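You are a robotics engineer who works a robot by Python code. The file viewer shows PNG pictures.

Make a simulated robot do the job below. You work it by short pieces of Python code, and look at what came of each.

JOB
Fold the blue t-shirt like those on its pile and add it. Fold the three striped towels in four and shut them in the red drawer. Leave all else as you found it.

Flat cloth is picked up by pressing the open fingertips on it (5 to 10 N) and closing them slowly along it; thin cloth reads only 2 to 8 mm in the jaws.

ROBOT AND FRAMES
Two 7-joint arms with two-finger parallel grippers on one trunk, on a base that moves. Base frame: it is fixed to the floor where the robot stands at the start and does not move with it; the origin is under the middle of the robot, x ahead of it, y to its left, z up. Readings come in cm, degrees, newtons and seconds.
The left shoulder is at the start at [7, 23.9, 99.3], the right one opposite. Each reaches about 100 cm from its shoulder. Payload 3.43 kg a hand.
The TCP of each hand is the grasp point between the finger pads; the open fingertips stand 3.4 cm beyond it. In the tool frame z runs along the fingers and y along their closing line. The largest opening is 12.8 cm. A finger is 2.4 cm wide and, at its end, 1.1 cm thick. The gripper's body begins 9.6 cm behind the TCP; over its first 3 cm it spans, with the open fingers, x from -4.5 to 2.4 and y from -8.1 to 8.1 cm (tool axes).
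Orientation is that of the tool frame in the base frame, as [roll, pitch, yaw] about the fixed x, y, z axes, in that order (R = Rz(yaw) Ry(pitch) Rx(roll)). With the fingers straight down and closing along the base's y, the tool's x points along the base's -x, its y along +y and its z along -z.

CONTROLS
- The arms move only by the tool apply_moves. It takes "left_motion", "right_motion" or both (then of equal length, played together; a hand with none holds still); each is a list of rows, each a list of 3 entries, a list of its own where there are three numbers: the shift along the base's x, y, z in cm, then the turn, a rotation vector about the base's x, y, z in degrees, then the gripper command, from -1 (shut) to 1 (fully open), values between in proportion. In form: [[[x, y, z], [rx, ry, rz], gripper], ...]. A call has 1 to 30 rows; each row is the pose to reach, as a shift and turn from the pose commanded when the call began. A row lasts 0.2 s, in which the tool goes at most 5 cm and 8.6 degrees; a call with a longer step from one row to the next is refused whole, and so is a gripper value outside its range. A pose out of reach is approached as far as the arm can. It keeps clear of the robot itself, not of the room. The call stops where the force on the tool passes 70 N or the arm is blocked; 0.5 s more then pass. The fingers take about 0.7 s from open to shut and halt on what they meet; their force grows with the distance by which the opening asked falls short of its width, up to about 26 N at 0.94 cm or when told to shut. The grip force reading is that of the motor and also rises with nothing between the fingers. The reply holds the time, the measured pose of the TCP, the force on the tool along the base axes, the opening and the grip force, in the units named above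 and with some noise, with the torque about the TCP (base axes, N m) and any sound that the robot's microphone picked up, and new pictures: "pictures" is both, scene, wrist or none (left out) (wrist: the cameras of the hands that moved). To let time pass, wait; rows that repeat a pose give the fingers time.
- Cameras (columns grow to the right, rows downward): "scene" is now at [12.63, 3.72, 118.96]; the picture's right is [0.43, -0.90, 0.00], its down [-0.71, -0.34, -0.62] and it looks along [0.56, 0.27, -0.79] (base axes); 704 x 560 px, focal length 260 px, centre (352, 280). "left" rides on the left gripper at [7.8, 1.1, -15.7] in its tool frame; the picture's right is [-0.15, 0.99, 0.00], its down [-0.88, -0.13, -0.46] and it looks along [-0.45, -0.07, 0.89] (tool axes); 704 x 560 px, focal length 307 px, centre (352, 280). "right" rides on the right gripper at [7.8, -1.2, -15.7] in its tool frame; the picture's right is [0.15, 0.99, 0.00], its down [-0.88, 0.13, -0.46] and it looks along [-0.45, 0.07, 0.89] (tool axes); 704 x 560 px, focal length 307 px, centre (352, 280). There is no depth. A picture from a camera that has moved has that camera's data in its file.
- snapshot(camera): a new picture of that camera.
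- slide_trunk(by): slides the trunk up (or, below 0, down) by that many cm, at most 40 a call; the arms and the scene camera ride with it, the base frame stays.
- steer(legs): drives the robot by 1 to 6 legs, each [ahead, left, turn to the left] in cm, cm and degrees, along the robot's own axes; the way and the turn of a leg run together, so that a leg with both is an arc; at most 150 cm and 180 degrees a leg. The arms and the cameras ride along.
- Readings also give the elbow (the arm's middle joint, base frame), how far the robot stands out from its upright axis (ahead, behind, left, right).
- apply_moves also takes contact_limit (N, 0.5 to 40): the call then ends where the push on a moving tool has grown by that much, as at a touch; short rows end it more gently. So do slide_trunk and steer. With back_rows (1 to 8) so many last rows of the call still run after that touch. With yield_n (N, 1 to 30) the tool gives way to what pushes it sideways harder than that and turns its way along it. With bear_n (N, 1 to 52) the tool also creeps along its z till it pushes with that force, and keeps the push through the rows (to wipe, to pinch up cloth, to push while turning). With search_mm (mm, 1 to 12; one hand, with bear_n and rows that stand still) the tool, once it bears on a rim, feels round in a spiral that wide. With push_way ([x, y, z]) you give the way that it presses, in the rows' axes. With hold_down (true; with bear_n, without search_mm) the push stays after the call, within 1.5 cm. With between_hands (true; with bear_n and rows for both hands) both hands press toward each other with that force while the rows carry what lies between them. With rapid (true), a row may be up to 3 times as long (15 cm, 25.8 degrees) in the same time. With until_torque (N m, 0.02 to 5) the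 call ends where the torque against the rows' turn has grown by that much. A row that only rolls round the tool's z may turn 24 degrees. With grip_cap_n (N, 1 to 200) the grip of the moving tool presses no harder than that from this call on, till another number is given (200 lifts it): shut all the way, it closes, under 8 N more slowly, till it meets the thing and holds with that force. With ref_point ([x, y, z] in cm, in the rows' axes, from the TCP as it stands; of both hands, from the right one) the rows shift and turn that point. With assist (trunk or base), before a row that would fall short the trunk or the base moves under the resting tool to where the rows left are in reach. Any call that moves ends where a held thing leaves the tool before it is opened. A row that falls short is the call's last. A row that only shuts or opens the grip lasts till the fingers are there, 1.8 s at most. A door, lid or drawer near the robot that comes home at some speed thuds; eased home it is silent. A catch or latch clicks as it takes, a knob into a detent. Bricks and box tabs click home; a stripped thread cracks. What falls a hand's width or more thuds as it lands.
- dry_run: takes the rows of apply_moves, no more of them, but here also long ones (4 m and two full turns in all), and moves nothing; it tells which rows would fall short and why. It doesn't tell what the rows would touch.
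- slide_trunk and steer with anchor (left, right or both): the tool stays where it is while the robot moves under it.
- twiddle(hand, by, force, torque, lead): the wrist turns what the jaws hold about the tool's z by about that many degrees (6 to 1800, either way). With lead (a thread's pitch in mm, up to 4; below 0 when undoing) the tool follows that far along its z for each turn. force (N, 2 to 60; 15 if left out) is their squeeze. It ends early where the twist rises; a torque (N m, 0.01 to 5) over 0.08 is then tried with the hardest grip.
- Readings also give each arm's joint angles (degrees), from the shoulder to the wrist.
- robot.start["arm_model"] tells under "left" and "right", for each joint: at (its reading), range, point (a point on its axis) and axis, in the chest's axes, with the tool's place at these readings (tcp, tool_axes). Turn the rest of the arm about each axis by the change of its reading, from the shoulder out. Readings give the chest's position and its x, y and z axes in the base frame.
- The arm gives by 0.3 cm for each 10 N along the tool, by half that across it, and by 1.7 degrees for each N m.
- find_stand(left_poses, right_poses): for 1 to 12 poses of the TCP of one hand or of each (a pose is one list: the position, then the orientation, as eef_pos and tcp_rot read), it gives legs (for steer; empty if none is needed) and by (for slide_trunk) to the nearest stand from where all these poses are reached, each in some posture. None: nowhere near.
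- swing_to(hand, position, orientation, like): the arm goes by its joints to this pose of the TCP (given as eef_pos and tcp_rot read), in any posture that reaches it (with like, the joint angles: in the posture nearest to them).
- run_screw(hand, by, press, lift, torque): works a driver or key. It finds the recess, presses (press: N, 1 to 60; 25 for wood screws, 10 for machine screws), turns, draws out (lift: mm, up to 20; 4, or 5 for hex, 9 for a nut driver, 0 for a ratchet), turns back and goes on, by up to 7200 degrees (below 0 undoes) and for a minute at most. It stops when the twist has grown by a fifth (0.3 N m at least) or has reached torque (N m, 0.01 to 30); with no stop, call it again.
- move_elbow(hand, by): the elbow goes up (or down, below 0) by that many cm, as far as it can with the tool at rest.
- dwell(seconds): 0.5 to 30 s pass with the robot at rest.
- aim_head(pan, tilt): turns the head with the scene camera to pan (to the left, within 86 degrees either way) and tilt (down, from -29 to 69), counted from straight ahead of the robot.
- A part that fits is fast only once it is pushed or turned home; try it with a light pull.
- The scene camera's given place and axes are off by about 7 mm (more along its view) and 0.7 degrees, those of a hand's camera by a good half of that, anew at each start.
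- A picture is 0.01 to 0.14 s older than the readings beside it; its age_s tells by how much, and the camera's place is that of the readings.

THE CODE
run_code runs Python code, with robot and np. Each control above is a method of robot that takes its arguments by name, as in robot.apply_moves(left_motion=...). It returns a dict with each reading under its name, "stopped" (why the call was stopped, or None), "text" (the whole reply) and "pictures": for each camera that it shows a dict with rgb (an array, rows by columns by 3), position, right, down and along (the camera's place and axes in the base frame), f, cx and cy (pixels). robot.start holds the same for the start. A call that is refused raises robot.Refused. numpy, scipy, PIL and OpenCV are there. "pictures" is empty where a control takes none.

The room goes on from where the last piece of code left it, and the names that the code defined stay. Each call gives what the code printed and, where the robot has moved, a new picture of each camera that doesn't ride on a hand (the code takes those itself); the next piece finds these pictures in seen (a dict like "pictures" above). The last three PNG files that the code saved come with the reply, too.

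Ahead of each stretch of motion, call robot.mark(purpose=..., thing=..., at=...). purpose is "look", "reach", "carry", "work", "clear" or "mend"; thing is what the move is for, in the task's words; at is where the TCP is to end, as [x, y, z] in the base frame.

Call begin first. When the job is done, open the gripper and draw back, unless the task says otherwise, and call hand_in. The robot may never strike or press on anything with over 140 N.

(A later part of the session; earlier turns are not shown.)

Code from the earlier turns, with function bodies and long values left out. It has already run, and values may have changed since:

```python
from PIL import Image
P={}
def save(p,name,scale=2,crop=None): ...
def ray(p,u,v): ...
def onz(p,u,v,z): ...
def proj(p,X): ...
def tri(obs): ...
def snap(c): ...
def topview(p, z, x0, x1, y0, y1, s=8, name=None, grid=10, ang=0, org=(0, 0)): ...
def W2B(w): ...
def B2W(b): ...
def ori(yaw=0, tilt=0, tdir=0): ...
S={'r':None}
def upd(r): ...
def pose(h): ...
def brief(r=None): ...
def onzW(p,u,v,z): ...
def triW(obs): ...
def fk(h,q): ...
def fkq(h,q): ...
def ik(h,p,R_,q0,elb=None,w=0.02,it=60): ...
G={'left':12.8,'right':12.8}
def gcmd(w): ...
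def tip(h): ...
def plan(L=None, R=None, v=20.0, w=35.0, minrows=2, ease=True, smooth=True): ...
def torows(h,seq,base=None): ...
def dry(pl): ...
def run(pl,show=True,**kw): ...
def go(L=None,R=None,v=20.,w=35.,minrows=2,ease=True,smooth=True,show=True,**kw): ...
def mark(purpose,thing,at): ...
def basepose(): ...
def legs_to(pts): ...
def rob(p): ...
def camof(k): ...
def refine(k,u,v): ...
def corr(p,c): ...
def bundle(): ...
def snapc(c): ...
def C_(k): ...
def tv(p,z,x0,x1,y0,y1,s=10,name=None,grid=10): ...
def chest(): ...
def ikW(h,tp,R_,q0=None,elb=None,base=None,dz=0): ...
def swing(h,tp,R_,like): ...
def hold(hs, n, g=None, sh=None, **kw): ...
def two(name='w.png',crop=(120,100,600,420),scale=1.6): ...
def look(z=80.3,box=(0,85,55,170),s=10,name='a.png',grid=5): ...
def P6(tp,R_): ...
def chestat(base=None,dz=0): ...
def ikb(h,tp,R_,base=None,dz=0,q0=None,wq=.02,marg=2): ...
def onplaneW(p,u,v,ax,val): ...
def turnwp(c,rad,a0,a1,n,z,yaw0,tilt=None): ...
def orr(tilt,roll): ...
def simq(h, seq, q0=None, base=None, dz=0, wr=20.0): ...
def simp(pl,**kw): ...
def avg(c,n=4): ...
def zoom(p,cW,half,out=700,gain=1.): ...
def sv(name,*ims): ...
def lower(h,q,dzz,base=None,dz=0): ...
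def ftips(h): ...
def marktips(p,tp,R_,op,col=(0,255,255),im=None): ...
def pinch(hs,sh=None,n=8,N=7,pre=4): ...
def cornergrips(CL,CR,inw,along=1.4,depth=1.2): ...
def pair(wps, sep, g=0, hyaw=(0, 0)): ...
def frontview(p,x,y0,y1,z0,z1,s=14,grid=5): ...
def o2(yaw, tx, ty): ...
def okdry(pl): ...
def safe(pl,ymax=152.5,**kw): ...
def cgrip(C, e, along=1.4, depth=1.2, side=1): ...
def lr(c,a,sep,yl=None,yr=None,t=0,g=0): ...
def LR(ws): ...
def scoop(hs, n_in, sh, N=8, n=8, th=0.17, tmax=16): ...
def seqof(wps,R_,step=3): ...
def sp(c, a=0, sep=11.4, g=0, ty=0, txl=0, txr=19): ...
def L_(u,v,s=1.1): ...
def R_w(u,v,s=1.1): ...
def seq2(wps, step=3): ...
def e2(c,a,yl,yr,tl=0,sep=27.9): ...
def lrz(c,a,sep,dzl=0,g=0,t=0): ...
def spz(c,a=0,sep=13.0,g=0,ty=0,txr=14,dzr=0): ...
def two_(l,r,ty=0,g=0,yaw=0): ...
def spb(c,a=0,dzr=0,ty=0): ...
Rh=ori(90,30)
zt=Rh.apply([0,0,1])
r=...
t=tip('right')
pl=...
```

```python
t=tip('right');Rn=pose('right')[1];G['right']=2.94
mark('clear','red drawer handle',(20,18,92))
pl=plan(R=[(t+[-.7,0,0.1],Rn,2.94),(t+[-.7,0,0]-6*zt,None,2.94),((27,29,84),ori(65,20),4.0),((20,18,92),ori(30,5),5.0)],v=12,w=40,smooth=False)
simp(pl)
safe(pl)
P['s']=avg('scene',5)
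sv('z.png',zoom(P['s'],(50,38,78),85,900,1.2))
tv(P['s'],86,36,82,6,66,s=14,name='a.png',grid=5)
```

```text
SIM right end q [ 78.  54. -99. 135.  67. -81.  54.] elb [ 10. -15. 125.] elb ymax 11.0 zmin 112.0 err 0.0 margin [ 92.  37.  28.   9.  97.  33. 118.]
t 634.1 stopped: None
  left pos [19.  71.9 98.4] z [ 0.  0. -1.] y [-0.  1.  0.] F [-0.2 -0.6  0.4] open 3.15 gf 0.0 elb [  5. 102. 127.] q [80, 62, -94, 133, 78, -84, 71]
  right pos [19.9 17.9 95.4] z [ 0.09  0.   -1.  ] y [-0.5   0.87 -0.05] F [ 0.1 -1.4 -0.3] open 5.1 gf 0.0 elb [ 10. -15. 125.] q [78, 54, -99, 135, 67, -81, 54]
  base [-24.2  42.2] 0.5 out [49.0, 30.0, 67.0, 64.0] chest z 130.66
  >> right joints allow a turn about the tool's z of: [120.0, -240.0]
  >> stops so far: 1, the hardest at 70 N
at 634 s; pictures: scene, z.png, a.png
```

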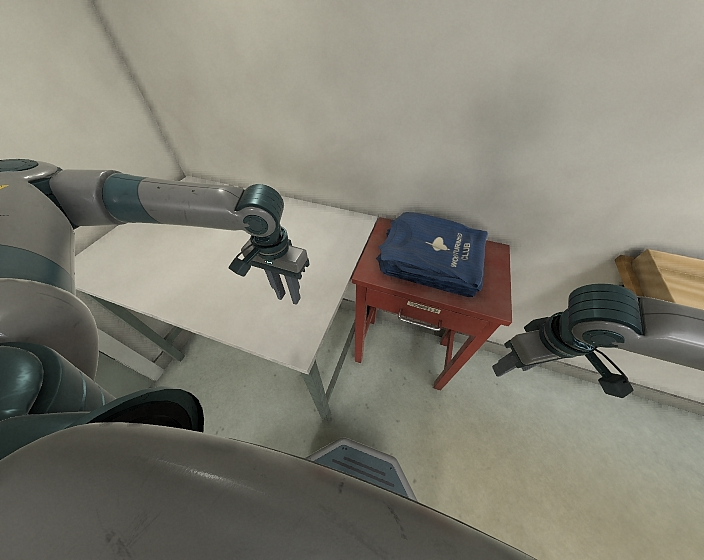

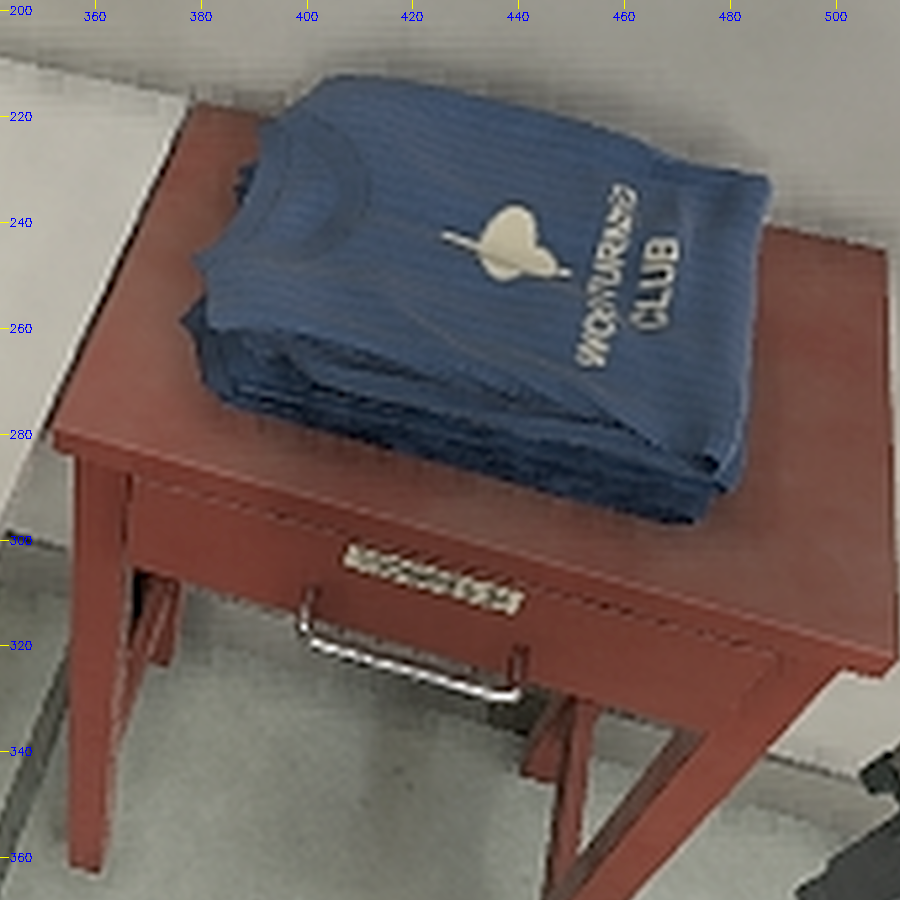

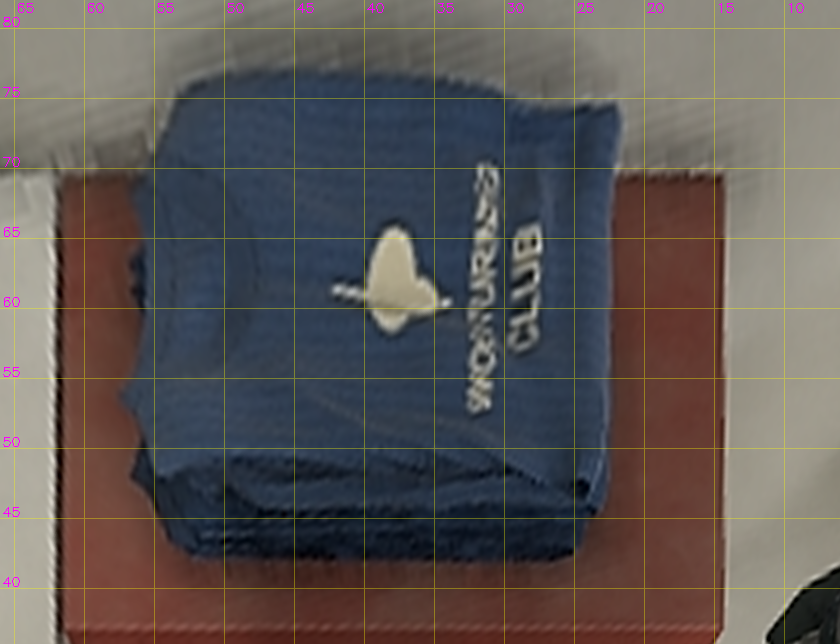

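```python
tv(P['s'],69.7,30,50,22,54,s=26,name='a.png',grid=2)
print(onzW(P['s'],420,324.6,69.7))
```

```text
[38.  36.7 69.7]
at 634 s; pictures: a.png
```

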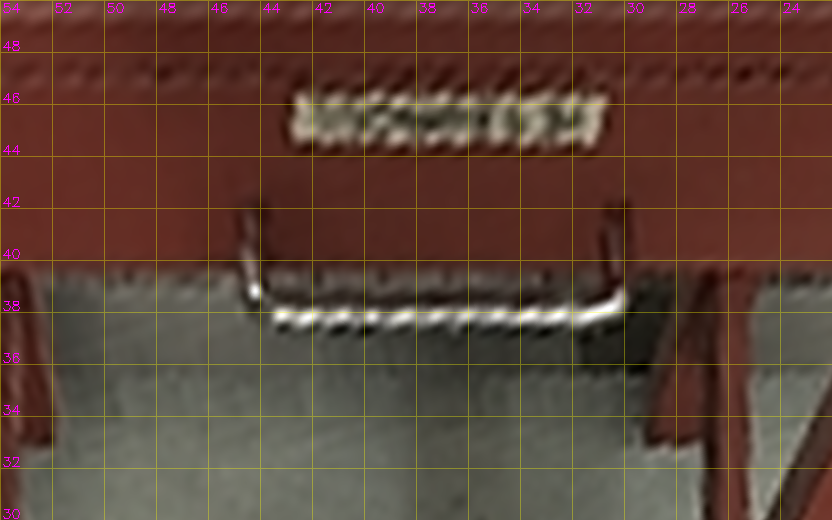

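Request:
hand_in()

```text
Handed in.
```

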